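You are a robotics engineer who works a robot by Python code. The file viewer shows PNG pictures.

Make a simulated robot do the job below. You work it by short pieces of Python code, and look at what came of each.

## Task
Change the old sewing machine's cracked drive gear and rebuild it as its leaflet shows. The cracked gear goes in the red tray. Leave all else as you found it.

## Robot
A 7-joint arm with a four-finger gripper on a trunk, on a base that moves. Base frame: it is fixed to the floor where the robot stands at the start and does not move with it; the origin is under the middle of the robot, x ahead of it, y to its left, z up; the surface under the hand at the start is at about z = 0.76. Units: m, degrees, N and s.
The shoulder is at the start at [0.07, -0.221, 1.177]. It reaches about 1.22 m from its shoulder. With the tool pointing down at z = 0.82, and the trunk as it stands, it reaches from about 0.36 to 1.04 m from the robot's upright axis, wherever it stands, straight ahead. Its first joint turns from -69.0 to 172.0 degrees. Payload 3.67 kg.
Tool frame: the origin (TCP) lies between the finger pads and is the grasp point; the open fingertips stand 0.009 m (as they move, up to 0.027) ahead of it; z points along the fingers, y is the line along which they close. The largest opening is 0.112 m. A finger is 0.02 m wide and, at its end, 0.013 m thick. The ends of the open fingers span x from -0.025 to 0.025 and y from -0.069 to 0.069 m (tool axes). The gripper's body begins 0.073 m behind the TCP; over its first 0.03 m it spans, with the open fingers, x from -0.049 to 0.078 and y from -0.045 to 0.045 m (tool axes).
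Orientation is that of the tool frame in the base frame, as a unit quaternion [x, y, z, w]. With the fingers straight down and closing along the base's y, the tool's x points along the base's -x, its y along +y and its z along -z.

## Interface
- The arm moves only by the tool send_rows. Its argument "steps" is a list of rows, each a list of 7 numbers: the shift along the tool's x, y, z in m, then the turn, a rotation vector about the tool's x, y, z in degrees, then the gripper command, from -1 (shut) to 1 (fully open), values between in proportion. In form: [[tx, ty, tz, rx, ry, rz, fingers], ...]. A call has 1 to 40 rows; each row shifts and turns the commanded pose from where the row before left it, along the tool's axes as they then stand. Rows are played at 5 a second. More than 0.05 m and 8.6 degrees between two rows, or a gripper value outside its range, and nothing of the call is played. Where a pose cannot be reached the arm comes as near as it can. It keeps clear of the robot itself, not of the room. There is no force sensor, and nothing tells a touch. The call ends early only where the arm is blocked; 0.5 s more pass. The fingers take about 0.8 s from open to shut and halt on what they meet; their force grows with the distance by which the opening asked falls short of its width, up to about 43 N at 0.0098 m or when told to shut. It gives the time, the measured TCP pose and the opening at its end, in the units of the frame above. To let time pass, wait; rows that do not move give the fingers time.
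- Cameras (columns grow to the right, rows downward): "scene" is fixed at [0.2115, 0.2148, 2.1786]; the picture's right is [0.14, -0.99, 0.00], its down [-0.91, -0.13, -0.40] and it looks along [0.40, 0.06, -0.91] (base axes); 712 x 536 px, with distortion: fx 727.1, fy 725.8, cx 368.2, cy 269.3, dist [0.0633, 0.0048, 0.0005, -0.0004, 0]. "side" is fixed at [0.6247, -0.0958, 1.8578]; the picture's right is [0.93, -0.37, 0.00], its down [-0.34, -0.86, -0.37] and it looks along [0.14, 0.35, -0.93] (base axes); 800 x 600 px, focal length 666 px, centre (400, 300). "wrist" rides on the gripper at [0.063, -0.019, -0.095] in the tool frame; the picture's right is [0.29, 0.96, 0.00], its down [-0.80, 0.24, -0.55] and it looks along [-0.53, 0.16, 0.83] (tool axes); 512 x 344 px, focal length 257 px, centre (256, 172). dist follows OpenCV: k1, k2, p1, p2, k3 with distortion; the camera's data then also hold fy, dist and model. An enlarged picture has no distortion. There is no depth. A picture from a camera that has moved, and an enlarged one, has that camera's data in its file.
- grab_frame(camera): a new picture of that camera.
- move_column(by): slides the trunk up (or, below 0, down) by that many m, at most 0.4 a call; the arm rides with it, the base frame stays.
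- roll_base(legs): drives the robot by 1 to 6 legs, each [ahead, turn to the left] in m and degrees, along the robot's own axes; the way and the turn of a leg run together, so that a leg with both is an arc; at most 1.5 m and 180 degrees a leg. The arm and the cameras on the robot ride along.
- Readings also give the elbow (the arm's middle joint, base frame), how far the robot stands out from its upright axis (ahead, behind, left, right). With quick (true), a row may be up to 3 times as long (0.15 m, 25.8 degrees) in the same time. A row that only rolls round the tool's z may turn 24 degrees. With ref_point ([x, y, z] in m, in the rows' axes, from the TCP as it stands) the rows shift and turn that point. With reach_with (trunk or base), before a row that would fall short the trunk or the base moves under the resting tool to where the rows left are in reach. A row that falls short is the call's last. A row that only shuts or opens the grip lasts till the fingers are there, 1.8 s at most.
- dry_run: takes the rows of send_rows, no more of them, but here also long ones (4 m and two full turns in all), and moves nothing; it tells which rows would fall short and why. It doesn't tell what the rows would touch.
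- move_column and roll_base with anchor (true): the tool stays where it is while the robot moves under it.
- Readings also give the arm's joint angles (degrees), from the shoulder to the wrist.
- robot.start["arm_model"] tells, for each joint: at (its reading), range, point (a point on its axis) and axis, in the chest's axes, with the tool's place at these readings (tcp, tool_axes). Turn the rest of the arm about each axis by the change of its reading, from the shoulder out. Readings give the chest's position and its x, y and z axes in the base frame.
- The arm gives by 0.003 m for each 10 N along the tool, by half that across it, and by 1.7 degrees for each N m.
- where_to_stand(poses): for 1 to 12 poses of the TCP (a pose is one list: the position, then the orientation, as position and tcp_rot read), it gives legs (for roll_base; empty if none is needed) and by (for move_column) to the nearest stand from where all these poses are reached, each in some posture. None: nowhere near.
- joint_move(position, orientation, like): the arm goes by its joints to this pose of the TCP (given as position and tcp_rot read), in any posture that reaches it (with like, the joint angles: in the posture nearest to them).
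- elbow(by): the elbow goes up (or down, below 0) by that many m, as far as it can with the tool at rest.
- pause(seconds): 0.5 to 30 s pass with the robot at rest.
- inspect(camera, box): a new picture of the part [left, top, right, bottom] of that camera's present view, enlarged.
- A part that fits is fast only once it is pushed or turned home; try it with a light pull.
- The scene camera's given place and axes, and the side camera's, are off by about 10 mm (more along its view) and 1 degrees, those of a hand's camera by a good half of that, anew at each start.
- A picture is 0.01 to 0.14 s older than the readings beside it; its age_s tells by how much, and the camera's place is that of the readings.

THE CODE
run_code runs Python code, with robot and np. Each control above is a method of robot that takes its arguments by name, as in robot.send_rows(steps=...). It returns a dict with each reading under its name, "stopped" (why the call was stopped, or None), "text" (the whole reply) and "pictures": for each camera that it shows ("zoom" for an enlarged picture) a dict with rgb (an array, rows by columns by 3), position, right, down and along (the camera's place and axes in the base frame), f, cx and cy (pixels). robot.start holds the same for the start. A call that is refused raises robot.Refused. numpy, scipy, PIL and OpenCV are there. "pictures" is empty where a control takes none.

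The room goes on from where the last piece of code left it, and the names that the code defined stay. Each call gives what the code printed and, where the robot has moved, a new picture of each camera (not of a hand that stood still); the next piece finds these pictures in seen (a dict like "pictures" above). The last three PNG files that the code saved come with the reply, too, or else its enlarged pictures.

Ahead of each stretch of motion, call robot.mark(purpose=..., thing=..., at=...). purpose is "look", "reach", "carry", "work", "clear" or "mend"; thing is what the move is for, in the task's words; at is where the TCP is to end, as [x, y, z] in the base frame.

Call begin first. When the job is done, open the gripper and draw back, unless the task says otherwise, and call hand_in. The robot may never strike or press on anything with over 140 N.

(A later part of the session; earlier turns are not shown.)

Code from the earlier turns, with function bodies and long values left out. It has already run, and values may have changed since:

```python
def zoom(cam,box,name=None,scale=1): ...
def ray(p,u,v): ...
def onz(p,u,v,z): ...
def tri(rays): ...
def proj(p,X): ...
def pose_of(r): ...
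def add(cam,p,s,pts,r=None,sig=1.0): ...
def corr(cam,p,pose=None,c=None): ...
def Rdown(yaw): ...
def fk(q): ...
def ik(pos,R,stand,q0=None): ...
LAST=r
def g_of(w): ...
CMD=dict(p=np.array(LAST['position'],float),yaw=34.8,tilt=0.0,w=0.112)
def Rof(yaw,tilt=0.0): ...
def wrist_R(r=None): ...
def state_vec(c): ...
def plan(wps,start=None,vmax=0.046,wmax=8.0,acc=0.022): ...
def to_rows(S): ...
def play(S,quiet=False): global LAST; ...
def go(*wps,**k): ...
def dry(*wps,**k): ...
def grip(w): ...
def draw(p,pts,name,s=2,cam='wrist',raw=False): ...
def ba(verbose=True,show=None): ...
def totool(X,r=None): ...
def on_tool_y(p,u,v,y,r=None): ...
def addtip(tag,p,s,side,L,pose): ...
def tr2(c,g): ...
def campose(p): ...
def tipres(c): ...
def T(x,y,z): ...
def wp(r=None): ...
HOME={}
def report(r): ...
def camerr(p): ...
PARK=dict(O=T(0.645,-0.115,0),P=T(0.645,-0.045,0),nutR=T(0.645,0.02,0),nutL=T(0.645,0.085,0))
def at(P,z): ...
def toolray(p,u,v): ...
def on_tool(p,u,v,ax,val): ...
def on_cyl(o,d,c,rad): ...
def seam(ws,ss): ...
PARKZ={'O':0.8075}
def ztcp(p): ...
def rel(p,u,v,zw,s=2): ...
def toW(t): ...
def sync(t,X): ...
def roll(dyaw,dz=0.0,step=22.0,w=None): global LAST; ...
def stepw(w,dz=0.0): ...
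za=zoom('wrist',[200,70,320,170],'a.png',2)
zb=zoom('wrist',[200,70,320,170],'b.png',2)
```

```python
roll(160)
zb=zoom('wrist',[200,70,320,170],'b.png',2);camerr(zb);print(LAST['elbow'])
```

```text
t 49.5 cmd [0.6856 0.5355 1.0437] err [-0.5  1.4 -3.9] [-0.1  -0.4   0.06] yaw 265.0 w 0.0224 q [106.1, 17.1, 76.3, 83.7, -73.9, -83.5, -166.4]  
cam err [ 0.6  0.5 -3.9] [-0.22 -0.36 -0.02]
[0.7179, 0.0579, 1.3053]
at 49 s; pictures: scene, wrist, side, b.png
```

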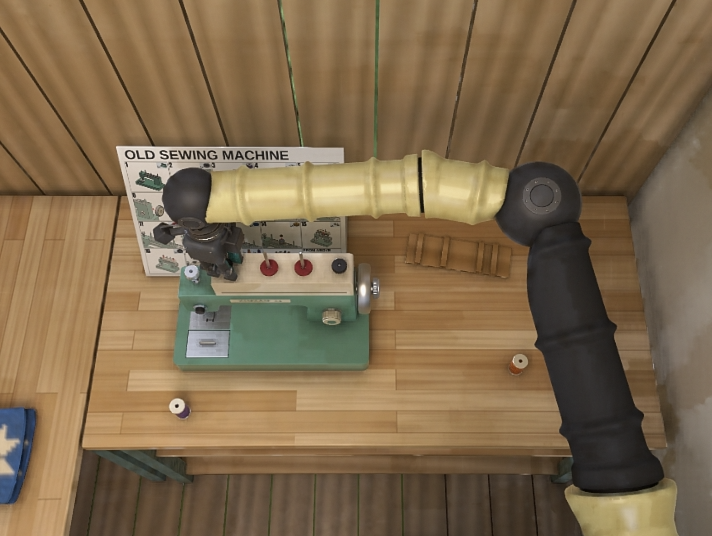

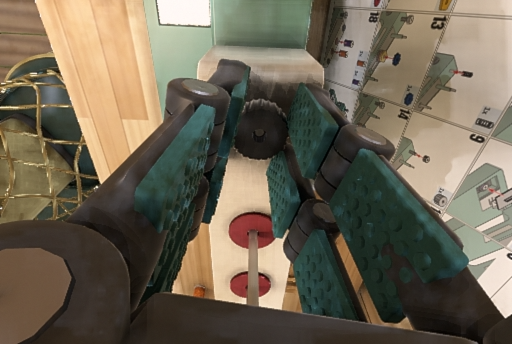

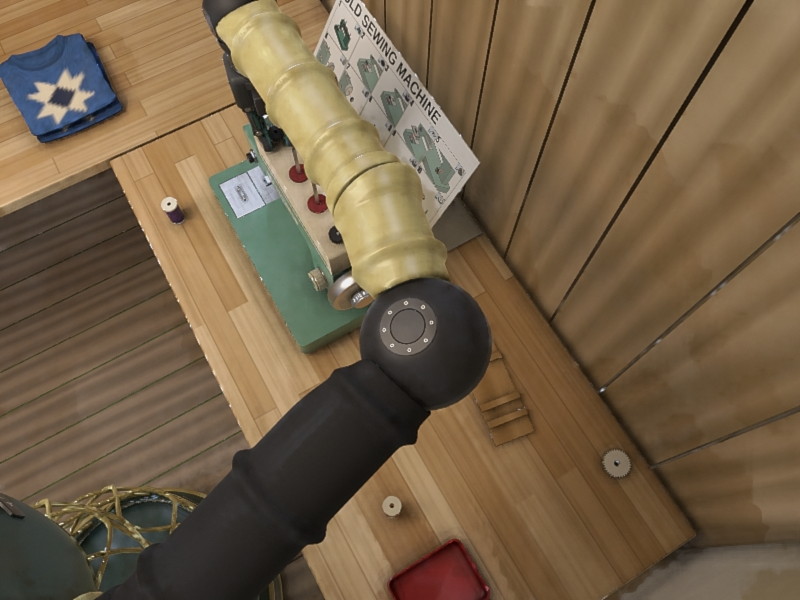

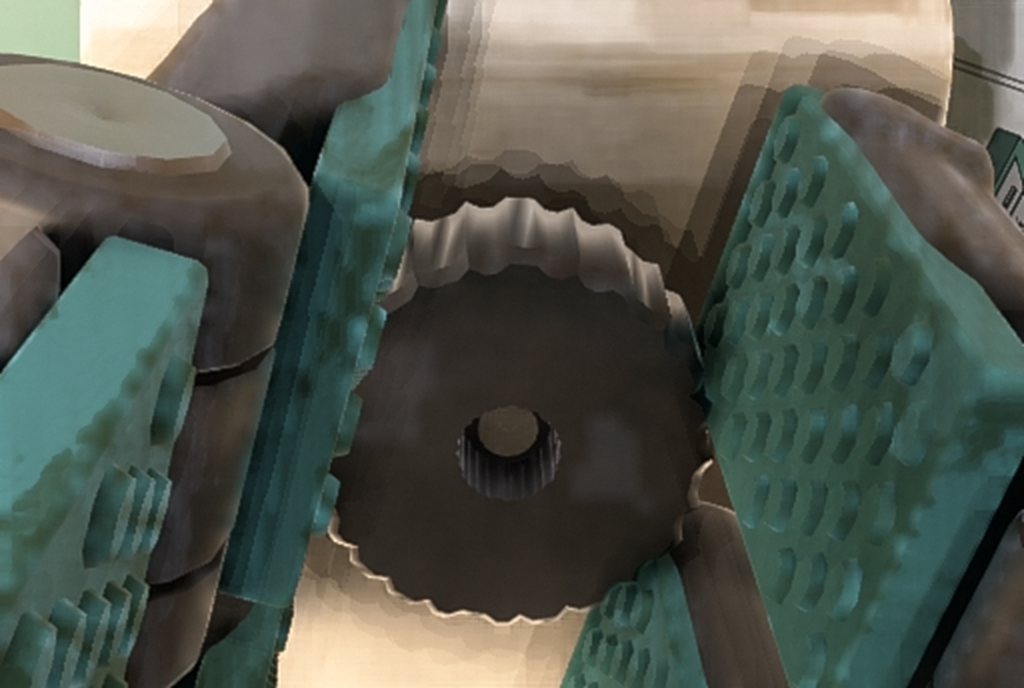

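```python
stepw(0.036,-0.0028)
roll(-355,step=23.5)
grip(0.0)
roll(120,dz=0.0035)
zb=zoom('wrist',[200,70,320,170],'b.png',2);camerr(zb)
```

```text
t 50.2 cmd [0.6856 0.5355 1.0409] err [ 0.4  1.9 -0.9] [-0.1  -0.4   0.06] yaw 265.0 w 0.0356 q [106.2, 17.1, 76.3, 83.7, -73.9, -83.5, -166.5]  
t 54.5 cmd [0.6856 0.5355 1.0409] err [-1.9  2.4 -1.1] [ 0.   -0.16  0.16] yaw -90.0 w 0.0356 q [134.6, -6.0, 27.1, 83.8, -18.9, -53.9, 159.6]  
t 55.2 cmd [0.6856 0.5355 1.0409] err [ 0.3  0.2 -0.8] [-0.08 -0.24 -0.  ] yaw -90.0 w 0.0226 q [134.6, -6.0, 27.0, 83.7, -19.0, -54.1, 159.6]  
t 57.1 cmd [0.6856 0.5355 1.0444] err [ 0.6 -0.  -2.6] [-0.41 -0.23 -0.45] yaw 30.0 w 0.0226 q [124.1, 7.7, 48.2, 83.6, -48.0, -64.9, 58.2]  
cam err [-0.1  1.  -4.1] [-0.28 -0.18 -0.52]
at 57 s; pictures: scene, wrist, side, b.png
```

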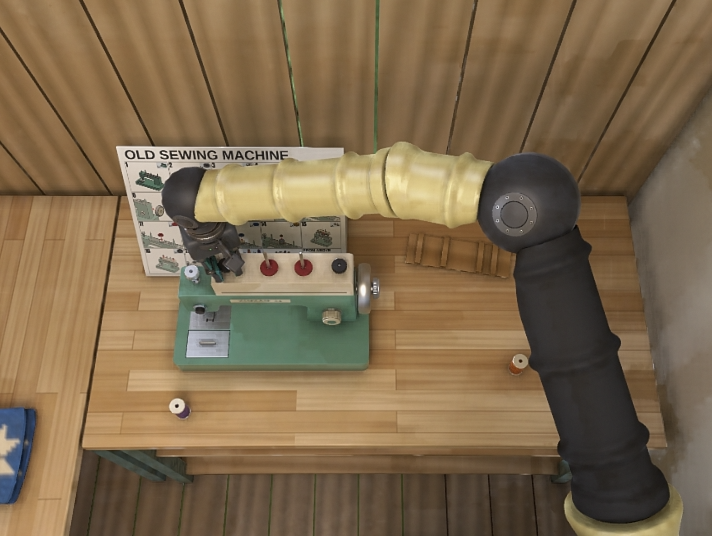

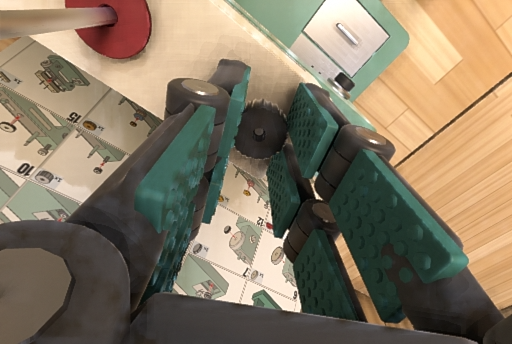

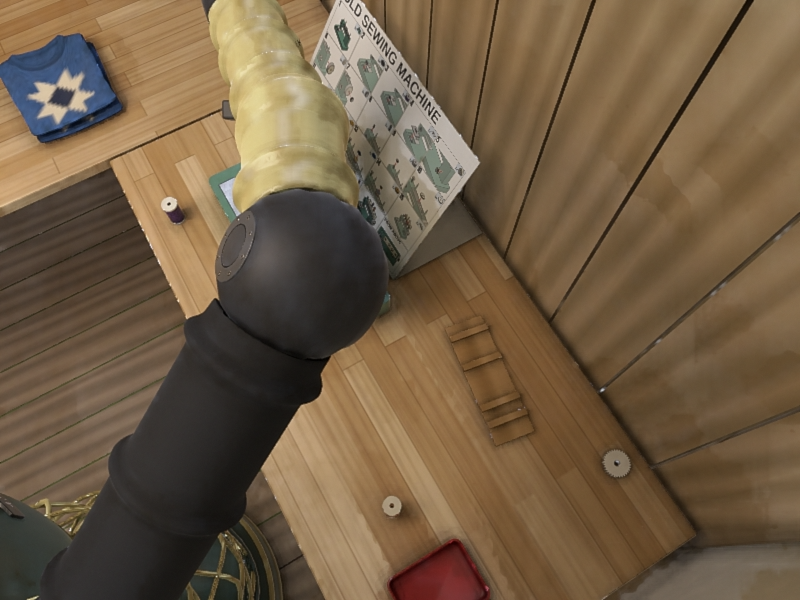

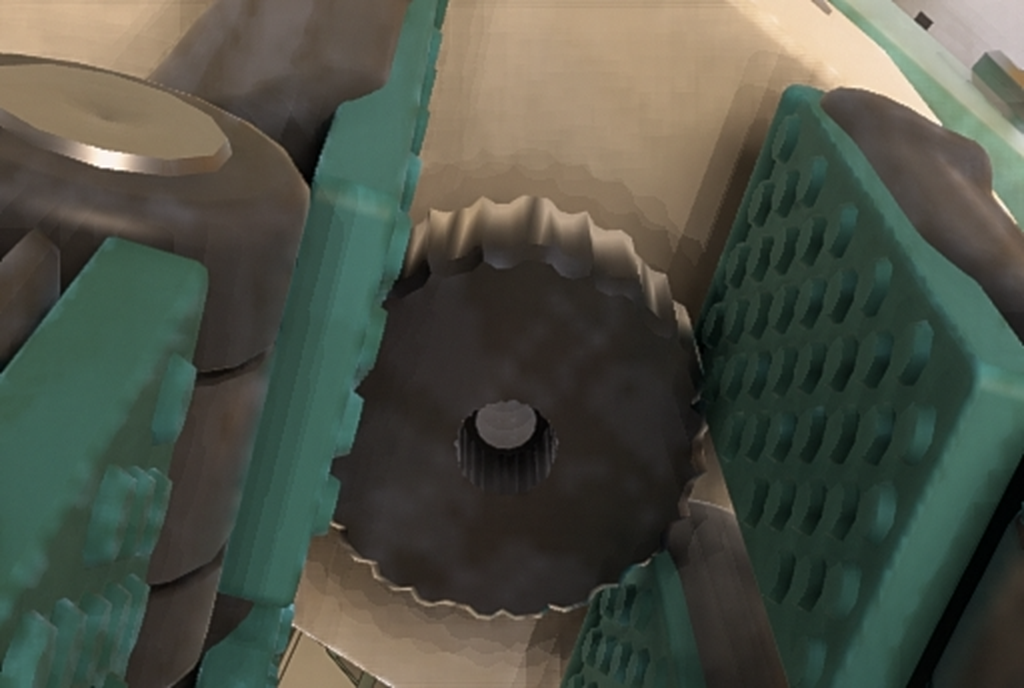

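```python
roll(110)
zb=zoom('wrist',[200,70,320,170],'b.png',2);camerr(zb)
```

```text
t 58.9 cmd [0.6856 0.5355 1.0444] err [ 0.8 -0.1 -2.3] [-0.19 -0.18 -0.5 ] yaw 140.0 w 0.0226 q [114.3, 14.4, 64.1, 83.8, -63.8, -75.0, -44.4]  
cam err [-0.5  0.1 -3.1] [-0.09 -0.14 -0.44]
at 59 s; pictures: scene, wrist, side, b.png
```

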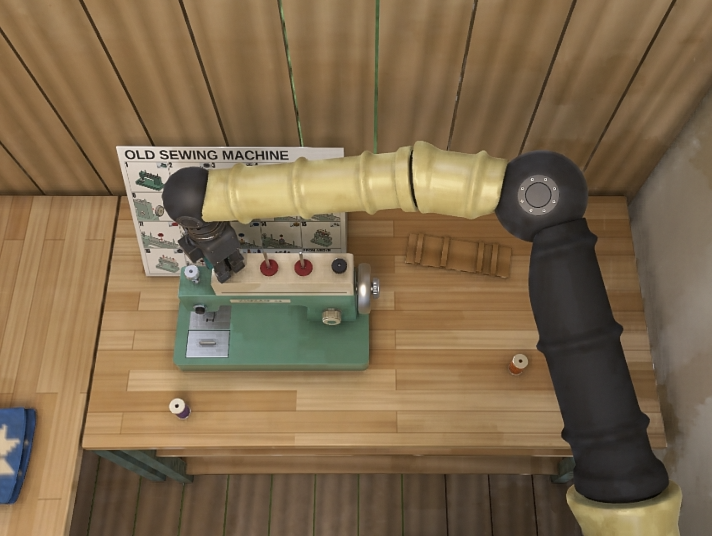

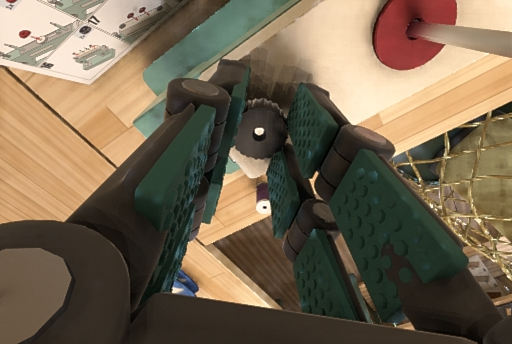

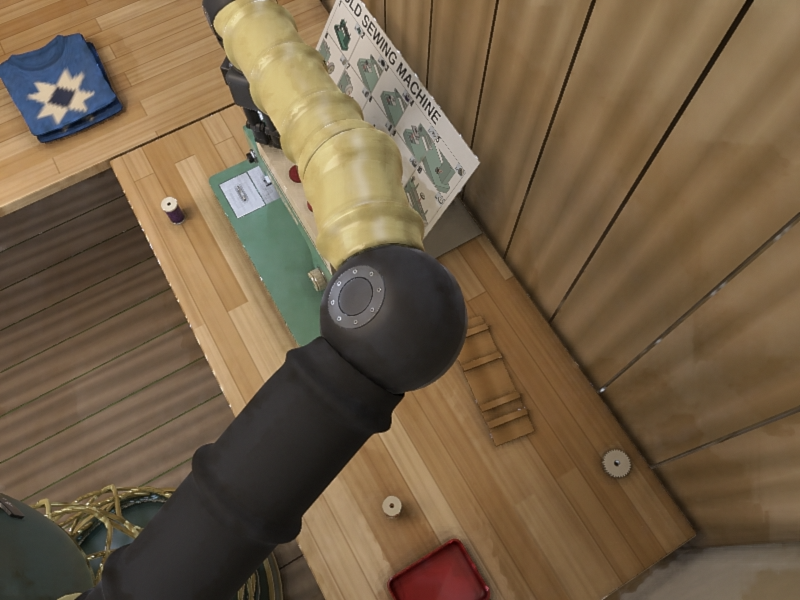

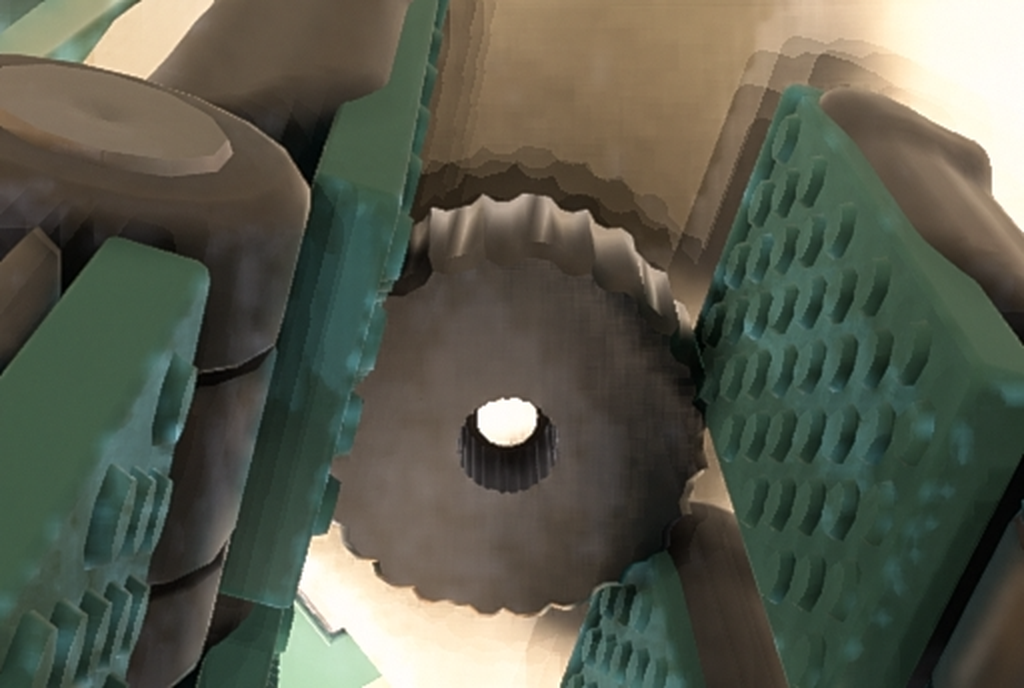

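```python
roll(128)
zb=zoom('wrist',[200,70,320,170],'b.png',2);camerr(zb)
zc=zoom('scene',[195,230,265,290],'c.png',1.5)
```

```text
t 60.7 cmd [0.6856 0.5355 1.0444] err [ 0.1  1.8 -3. ] [-0.17 -0.32 -0.11] yaw 268.0 w 0.0226 q [105.8, 17.1, 76.6, 83.7, -74.3, -83.7, -169.3]  
cam err [-0.6  0.8 -3.6] [-0.24 -0.39 -0.1 ]
at 61 s; pictures: scene, wrist, side, b.png, c.png
```

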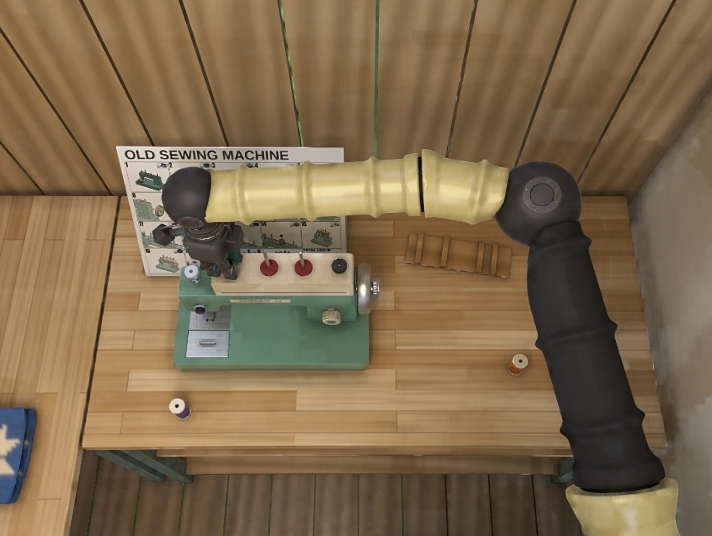

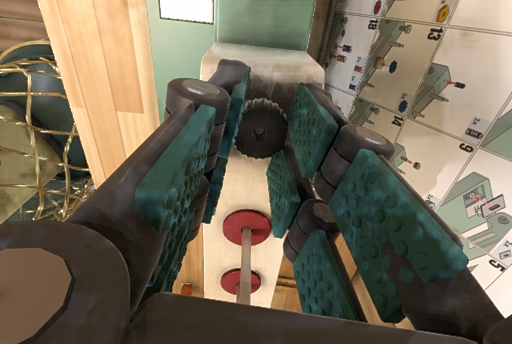

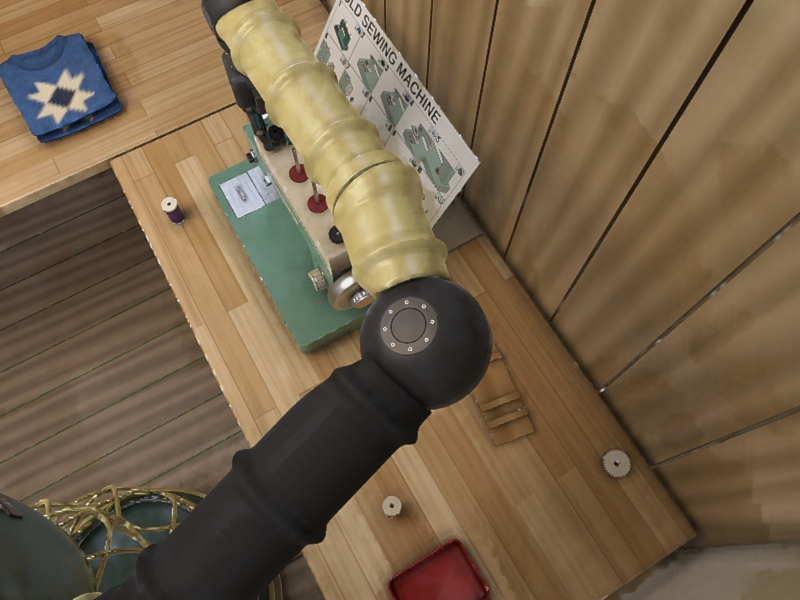

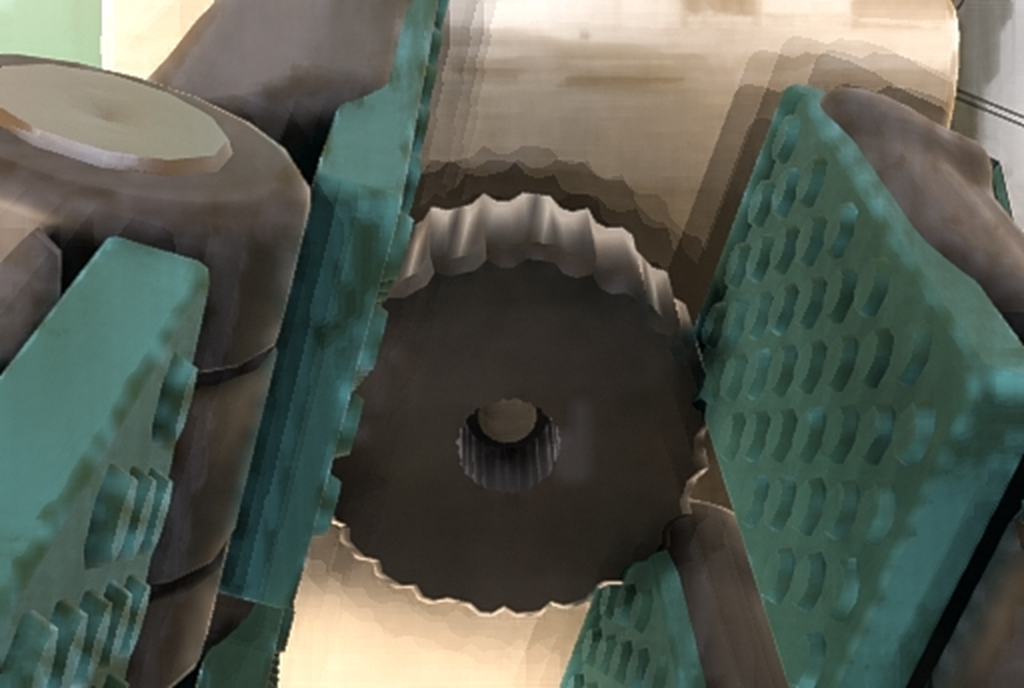

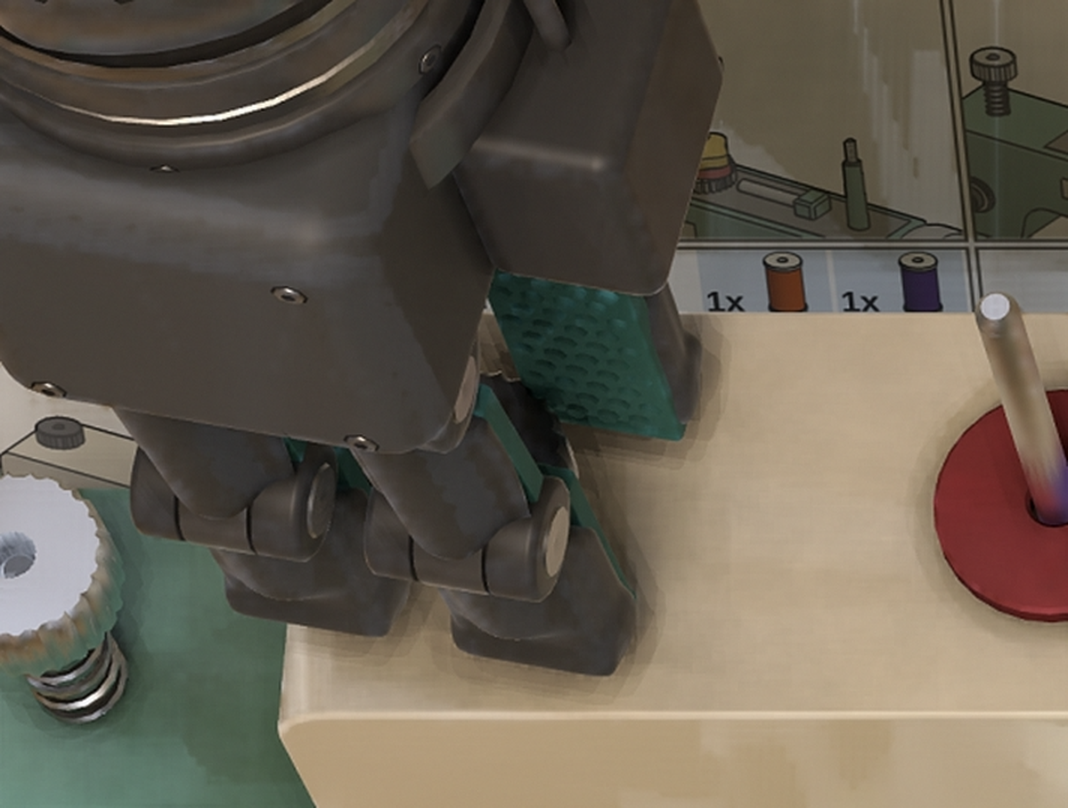

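```python
stepw(0.036,-0.0025)
roll(-358,step=23.8)
grip(0.0)
roll(180,dz=0.0035,step=23.8)
za=zoom('wrist',[200,70,320,170],'a.png',2);camerr(za)
```

```text
t 62.0 cmd [0.6856 0.5355 1.0419] err [ 1.   0.9 -2.4] [-0.   -0.   -0.11] yaw 268.0 w 0.0365 q [105.8, 17.4, 76.9, 83.8, -74.0, -83.6, -169.5]  
t 65.9 cmd [0.6856 0.5355 1.0419] err [-0.3 -0.7 -0.3] [ 0.08  0.08 -0.16] yaw -90.0 w 0.0365 q [134.9, -6.2, 26.5, 83.8, -17.7, -53.8, 158.9]  
t 66.4 cmd [0.6856 0.5355 1.0419] err [-0.4 -0.1 -0.6] [ 0.16  0.   -0.24] yaw -90.0 w 0.0228 q [134.9, -6.2, 26.4, 83.8, -17.7, -53.7, 158.9]  
t 68.6 cmd [0.6856 0.5355 1.0454] err [ 0.4  0.4 -3.1] [-0.16 -0.16  0.16] yaw 90.0 w 0.0228 q [117.9, 12.5, 58.5, 83.8, -58.7, -71.2, 3.0]  
cam err [ 0.3 -0.  -2.9] [-0.05 -0.21  0.09]
at 69 s; pictures: scene, wrist, side, a.png
```

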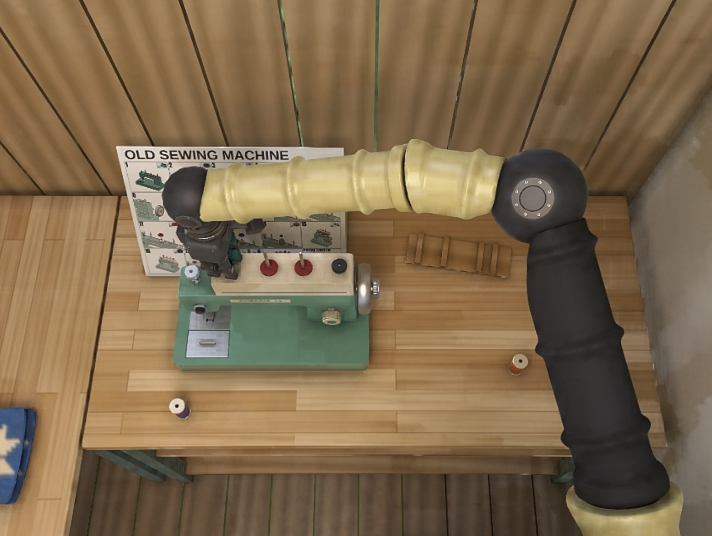

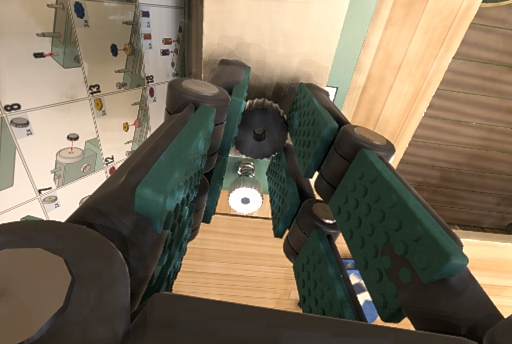

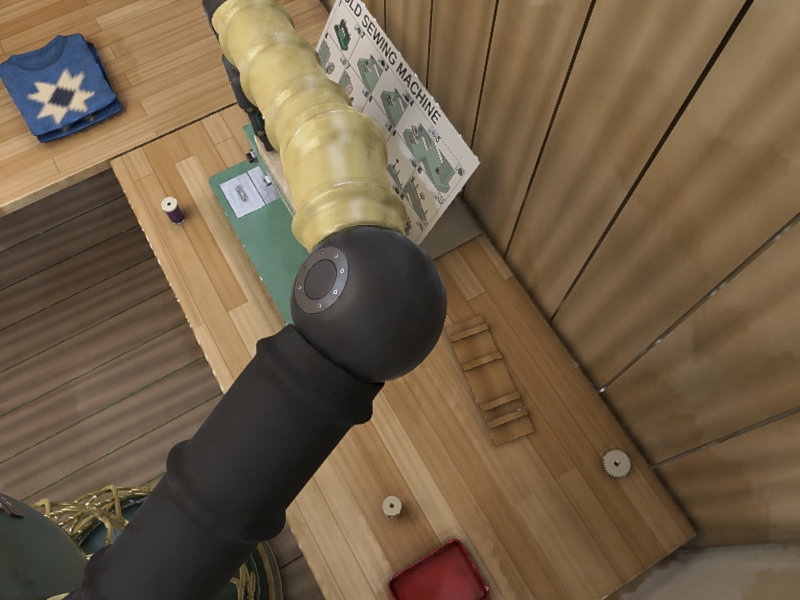

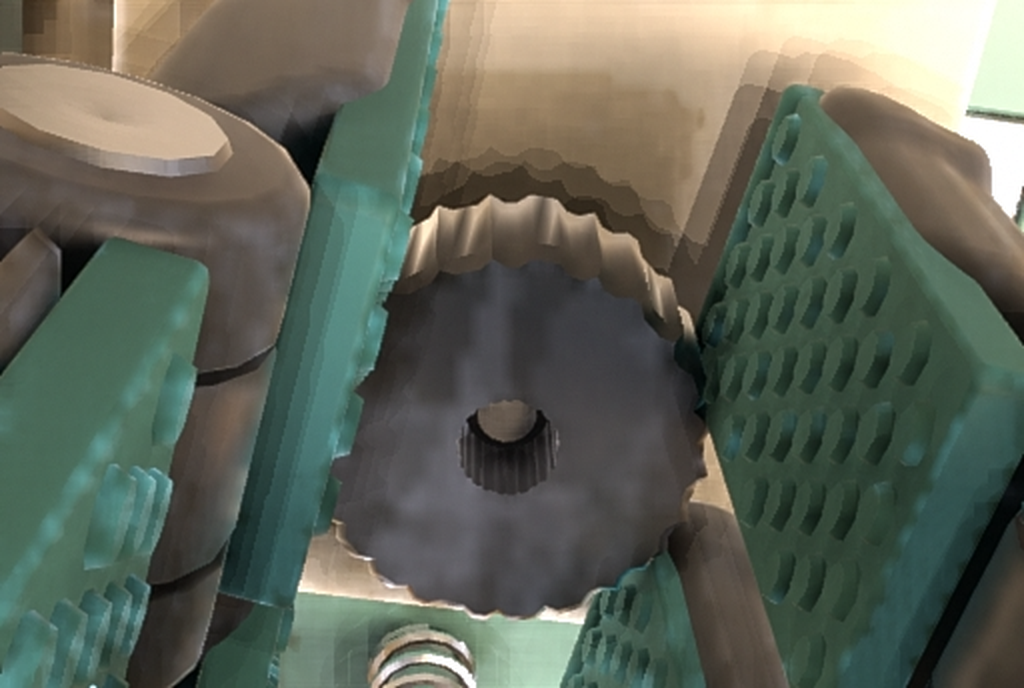

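```python
roll(178,step=23.8)
za=zoom('wrist',[200,70,320,170],'a.png',2);camerr(za)
```

```text
t 70.7 cmd [0.6856 0.5355 1.0454] err [ 0.9 -0.3 -3. ] [-0.09 -0.24  0.06] yaw 268.0 w 0.0228 q [105.9, 17.3, 76.9, 83.7, -74.2, -83.9, -169.4]  
cam err [-0.7 -0.2 -2.8] [-0.18 -0.21 -0.05]
at 71 s; pictures: scene, wrist, side, a.png
```

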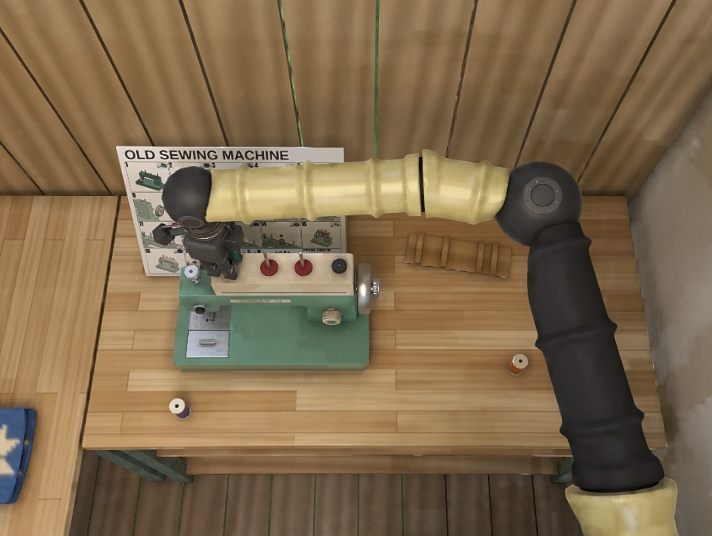

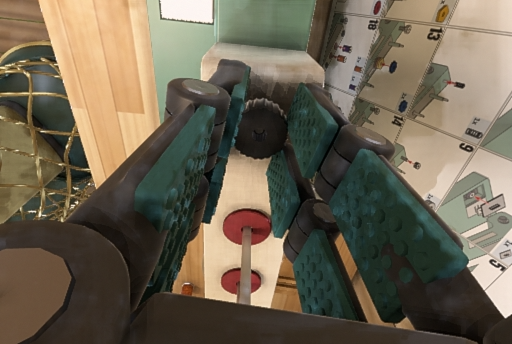

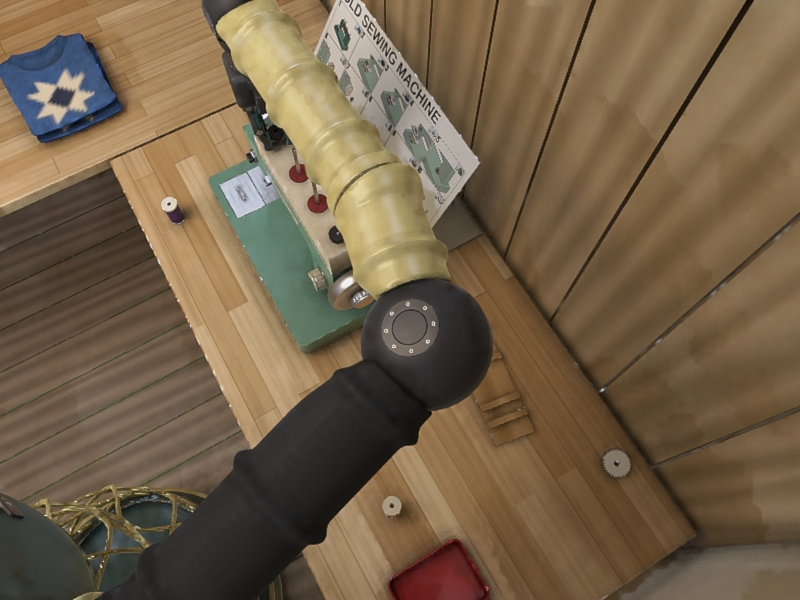

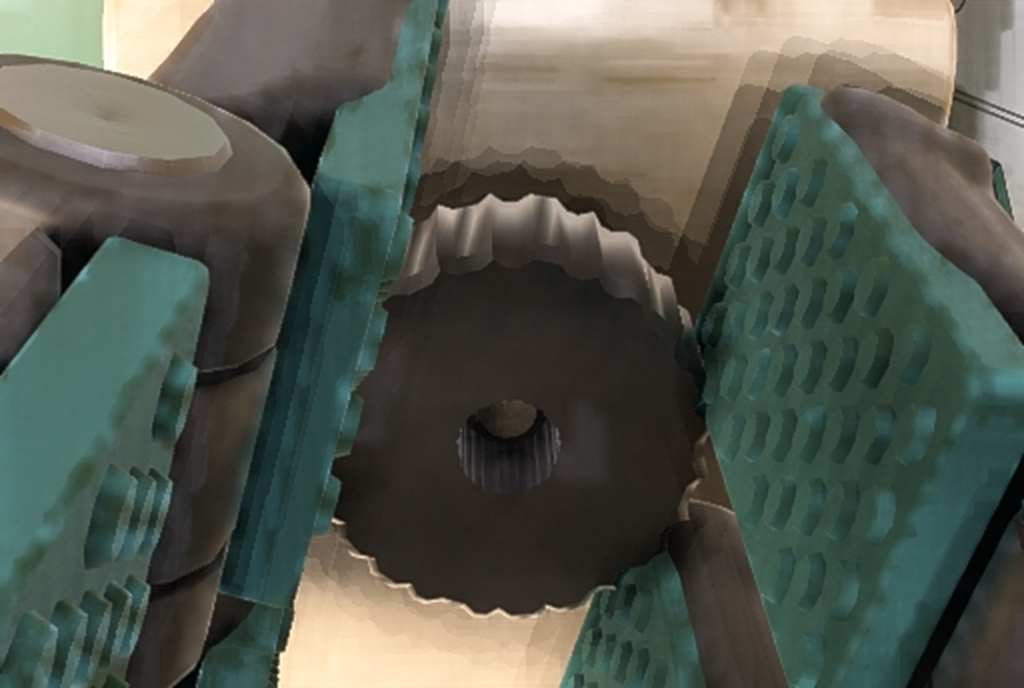

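```python
def unstroke(wopen=0.036,y0=-90,y1=268,pitch=0.001):
    stepw(wopen,-0.0035+pitch)
    roll(y0-CMD['yaw'],step=23.8)
    grip(0.0)
    roll(y1-CMD['yaw'],dz=0.0035,step=23.8)
    z=zoom('wrist',[200,70,320,170],'a.png',1.5);camerr(z);return z
za=unstroke()
```

```text
t 71.4 cmd [0.6856 0.5355 1.0429] err [-0.   0.6 -0.1] [-0.09 -0.24  0.22] yaw 268.0 w 0.0365 q [105.9, 17.3, 76.8, 83.8, -74.1, -83.8, -169.5]  
t 75.3 cmd [0.6856 0.5355 1.0429] err [ 0.4  0.5 -1.1] [-0.16 -0.   -0.4 ] yaw -90.0 w 0.0365 q [134.7, -5.8, 27.0, 83.6, -18.5, -54.5, 159.6]  
t 75.9 cmd [0.6856 0.5355 1.0429] err [ 0.3  0.4 -1.1] [-0.08  0.08 -0.08] yaw -90.0 w 0.0228 q [134.7, -5.8, 27.0, 83.5, -18.6, -54.5, 159.2]  
t 79.8 cmd [0.6856 0.5355 1.0464] err [-0.1  1.  -0.9] [ 0.16 -0.   -0.11] yaw 268.0 w 0.0228 q [106.0, 17.4, 77.0, 83.7, -74.0, -83.7, -169.4]  
cam err [ 0.5  1.1 -3. ] [ 0.22 -0.03 -0.18]
at 80 s; pictures: scene, wrist, side, a.png
```

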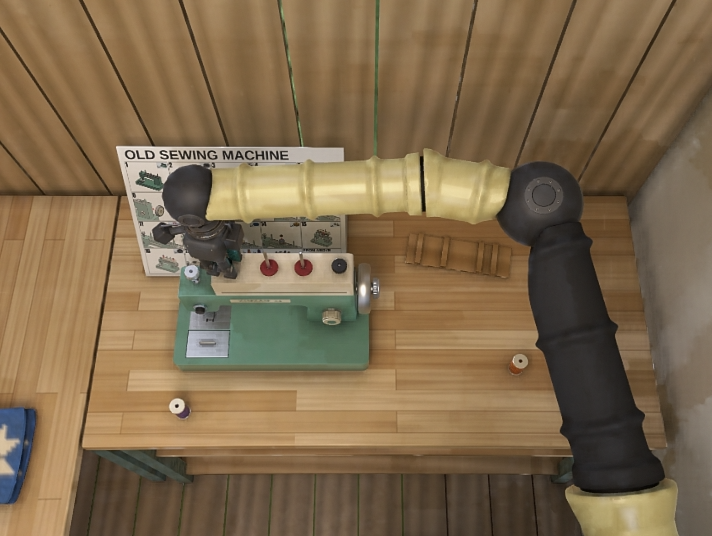

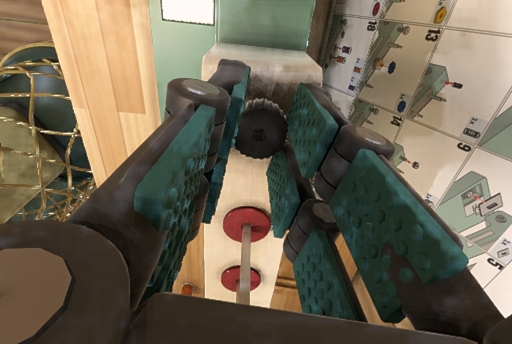

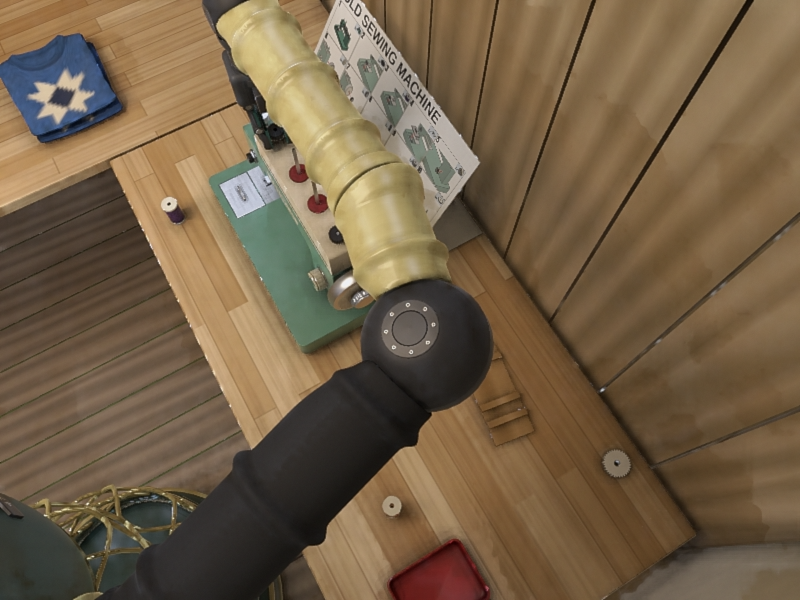

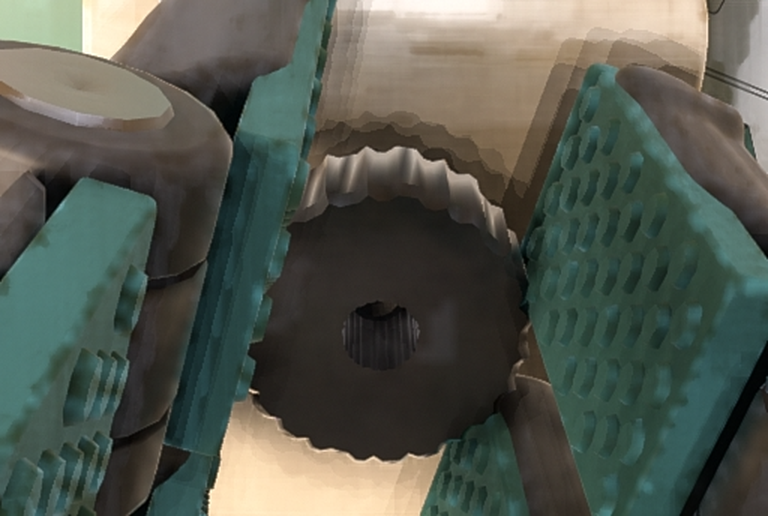

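```python
robot.mark(purpose='carry',thing='left black cover nut',at=list(at(PARK['nutL'],0.79)))
go(dict(dp=[0,0,0.006],v=0.004))
za=zoom('wrist',[200,70,320,170],'a.png',2);camerr(za)
```

```text
t 80.8 cmd [0.6856 0.5355 1.0524] err [-0.7  0.5 -0.8] [ 0.16 -0.   -0.27] yaw 268.0 w 0.0228 q [106.4, 17.3, 77.1, 83.7, -73.6, -84.0, -169.3]  
cam err [-1.5  0.1 -1.4] [ 0.19 -0.04 -0.35]
at 81 s; pictures: scene, wrist, side, a.png
```

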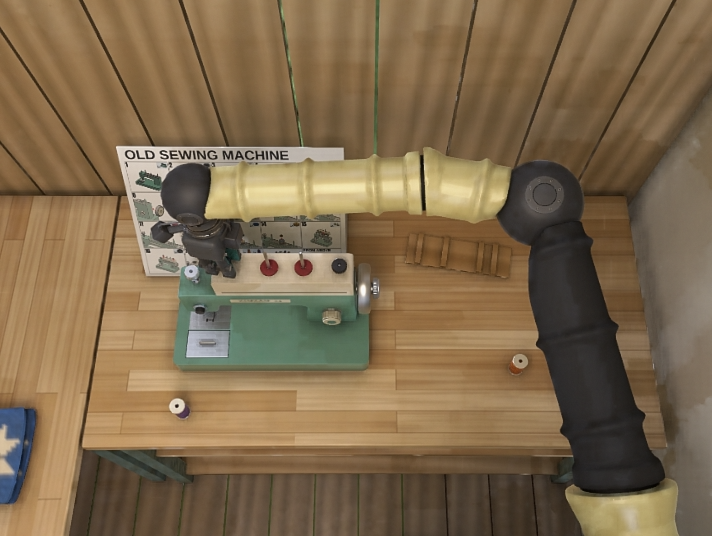

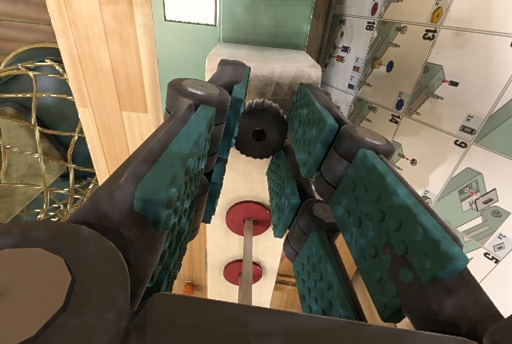

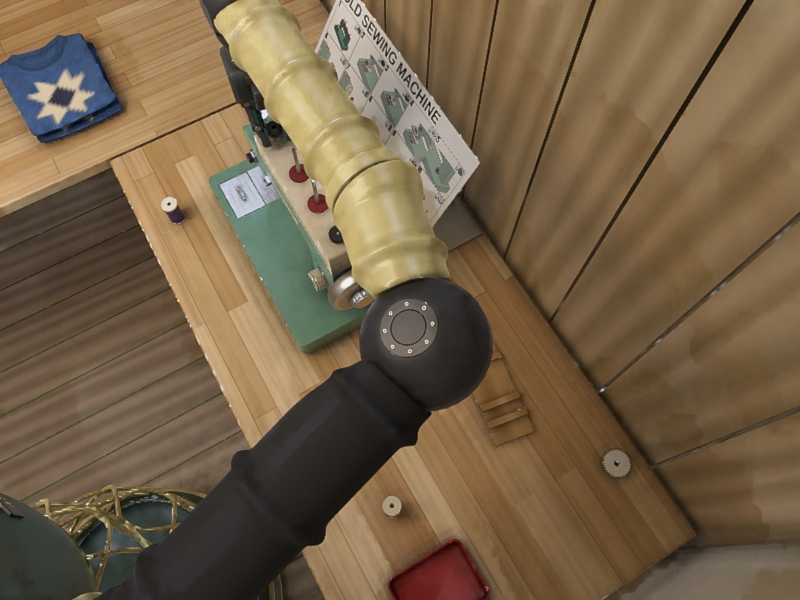

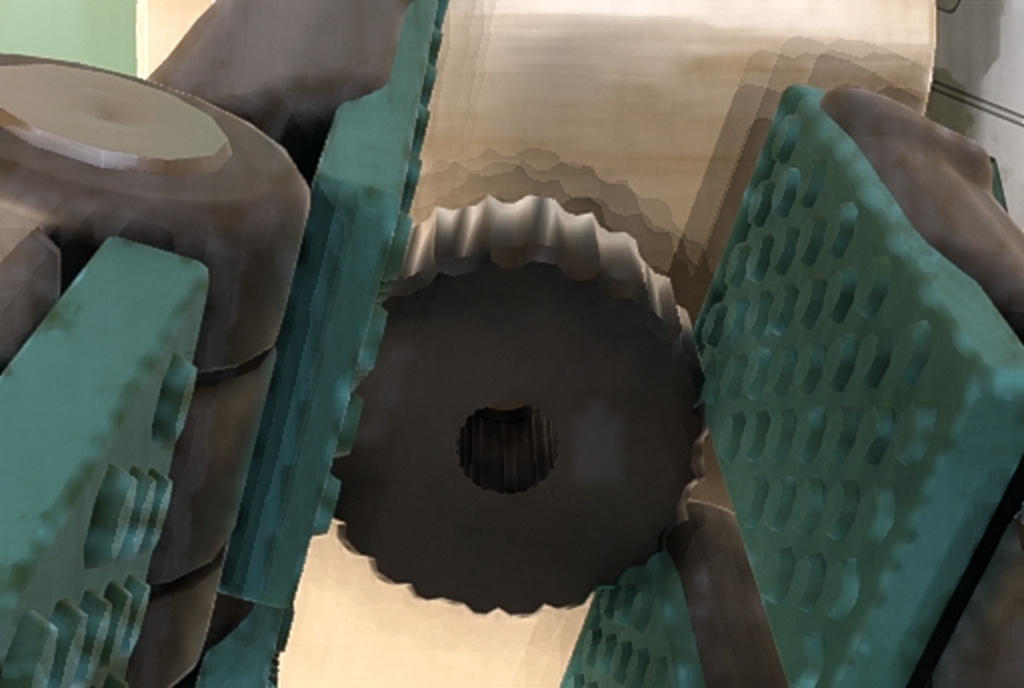

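```python
PARKZ['nutL']=0.7892
W=[dict(z=1.085,yaw=255,r=0.015),dict(p=at(PARK['nutL'],1.06),yaw=175,r=0.08),dict(p=at(PARK['nutL'],0.815),yaw=98.5),dict(z=PARKZ['nutL'],v=0.012)]
dry(*W,wmax=8.4)
go(*W,wmax=8.4)
za=zoom('wrist',[200,70,320,170],'a.png',2);camerr(za);print(LAST['elbow'])
```

```text
24 rows
every row is in reach
t 86.1 cmd [0.4859 0.5377 0.7892] err [-0.6  1.1  2.4] [ 0.34 -0.14 -0.06] yaw 98.5 w 0.0228 q [109.2, -2.3, 48.6, 96.8, -70.6, -47.9, 20.6]  
cam err [-1.6  0.2  1.3] [ 0.15 -0.11 -0.06]
[0.6277, 0.2024, 1.3235]
at 86 s; pictures: scene, wrist, side, a.png
```

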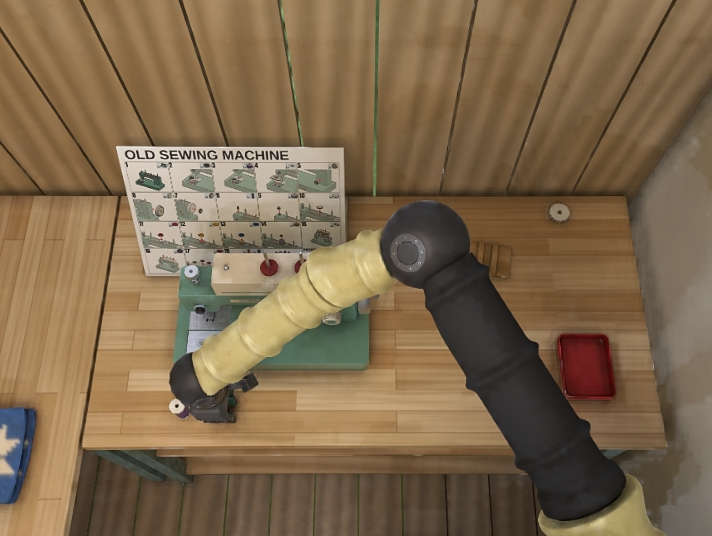

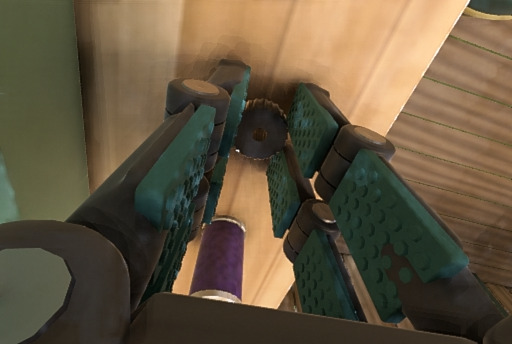

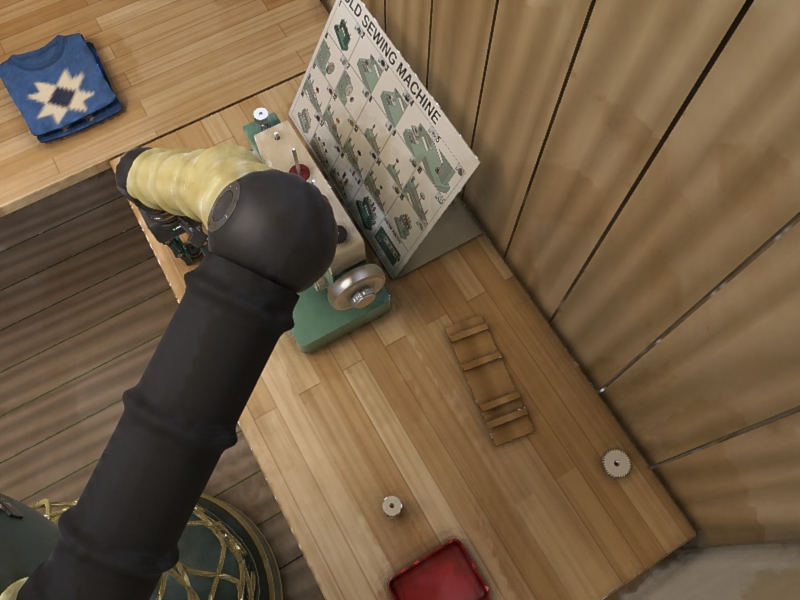

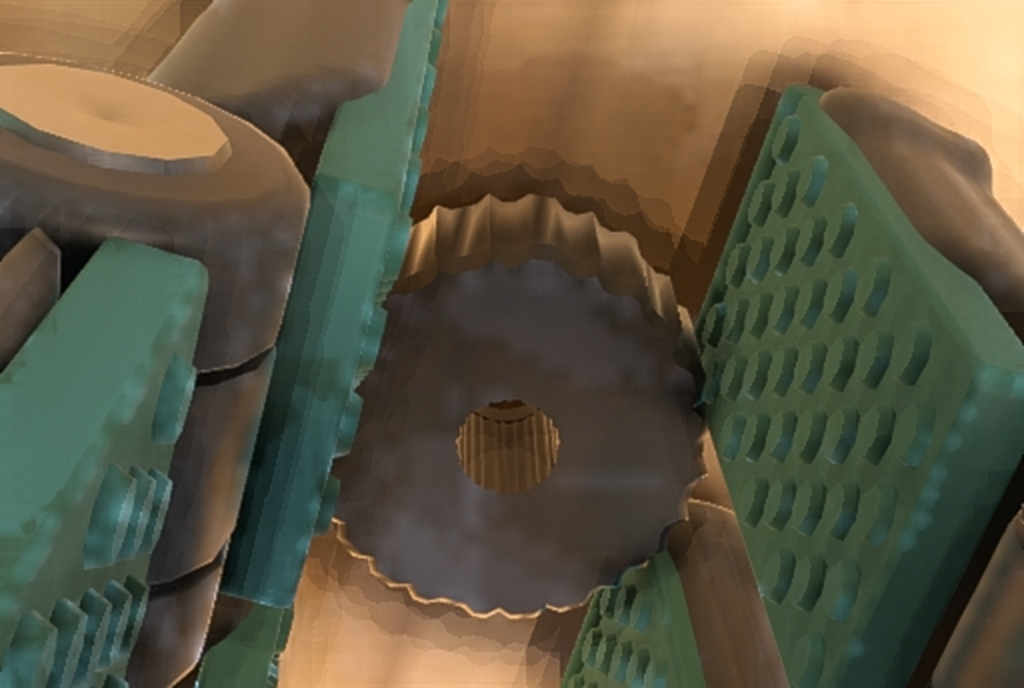

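```python
robot.mark(purpose='clear',thing='left black cover nut',at=list(at(PARK['nutL'],0.83)))
grip(0.040)
zb=zoom('wrist',[200,70,320,170],'b.png',2);camerr(zb)
W=[dict(z=0.87,r=0.025),dict(p=at(T(0.61,0.30,0),1.08),yaw=-15,r=0.08),dict(p=at(HOME['nutR'],1.09),yaw=-80,r=0.03),dict(p=at(HOME['nutR'],1.062),yaw=-95)]
dry(*W,wmax=8.4)
robot.mark(purpose='reach',thing='right black cover nut',at=list(HOME['nutR']))
go(*W,wmax=8.4)
za=zoom('wrist',[200,70,320,170],'a.png',2);camerr(za)
```

```text
t 86.9 cmd [0.4859 0.5377 0.7892] err [-1.4  0.7  0.1] [ 0.25 -0.06 -0.06] yaw 98.5 w 0.0396 q [108.4, -2.0, 49.0, 96.6, -71.6, -48.3, 21.0]  
cam err [-1.8  0.5 -0.5] [ 0.1  -0.05 -0.  ]
27 rows
every row is in reach
t 93.2 cmd [0.7145 0.3404 1.062 ] err [0.2 2.8 0.7] [0.   0.   0.06] yaw -95.0 w 0.0396 q [147.7, 3.2, 16.0, 105.3, -15.9, -45.1, 153.0]  
cam err [ 1.2  1.6 -2.3] [ 0.14 -0.12  0.08]
at 93 s; pictures: scene, wrist, side, b.png, a.png
```

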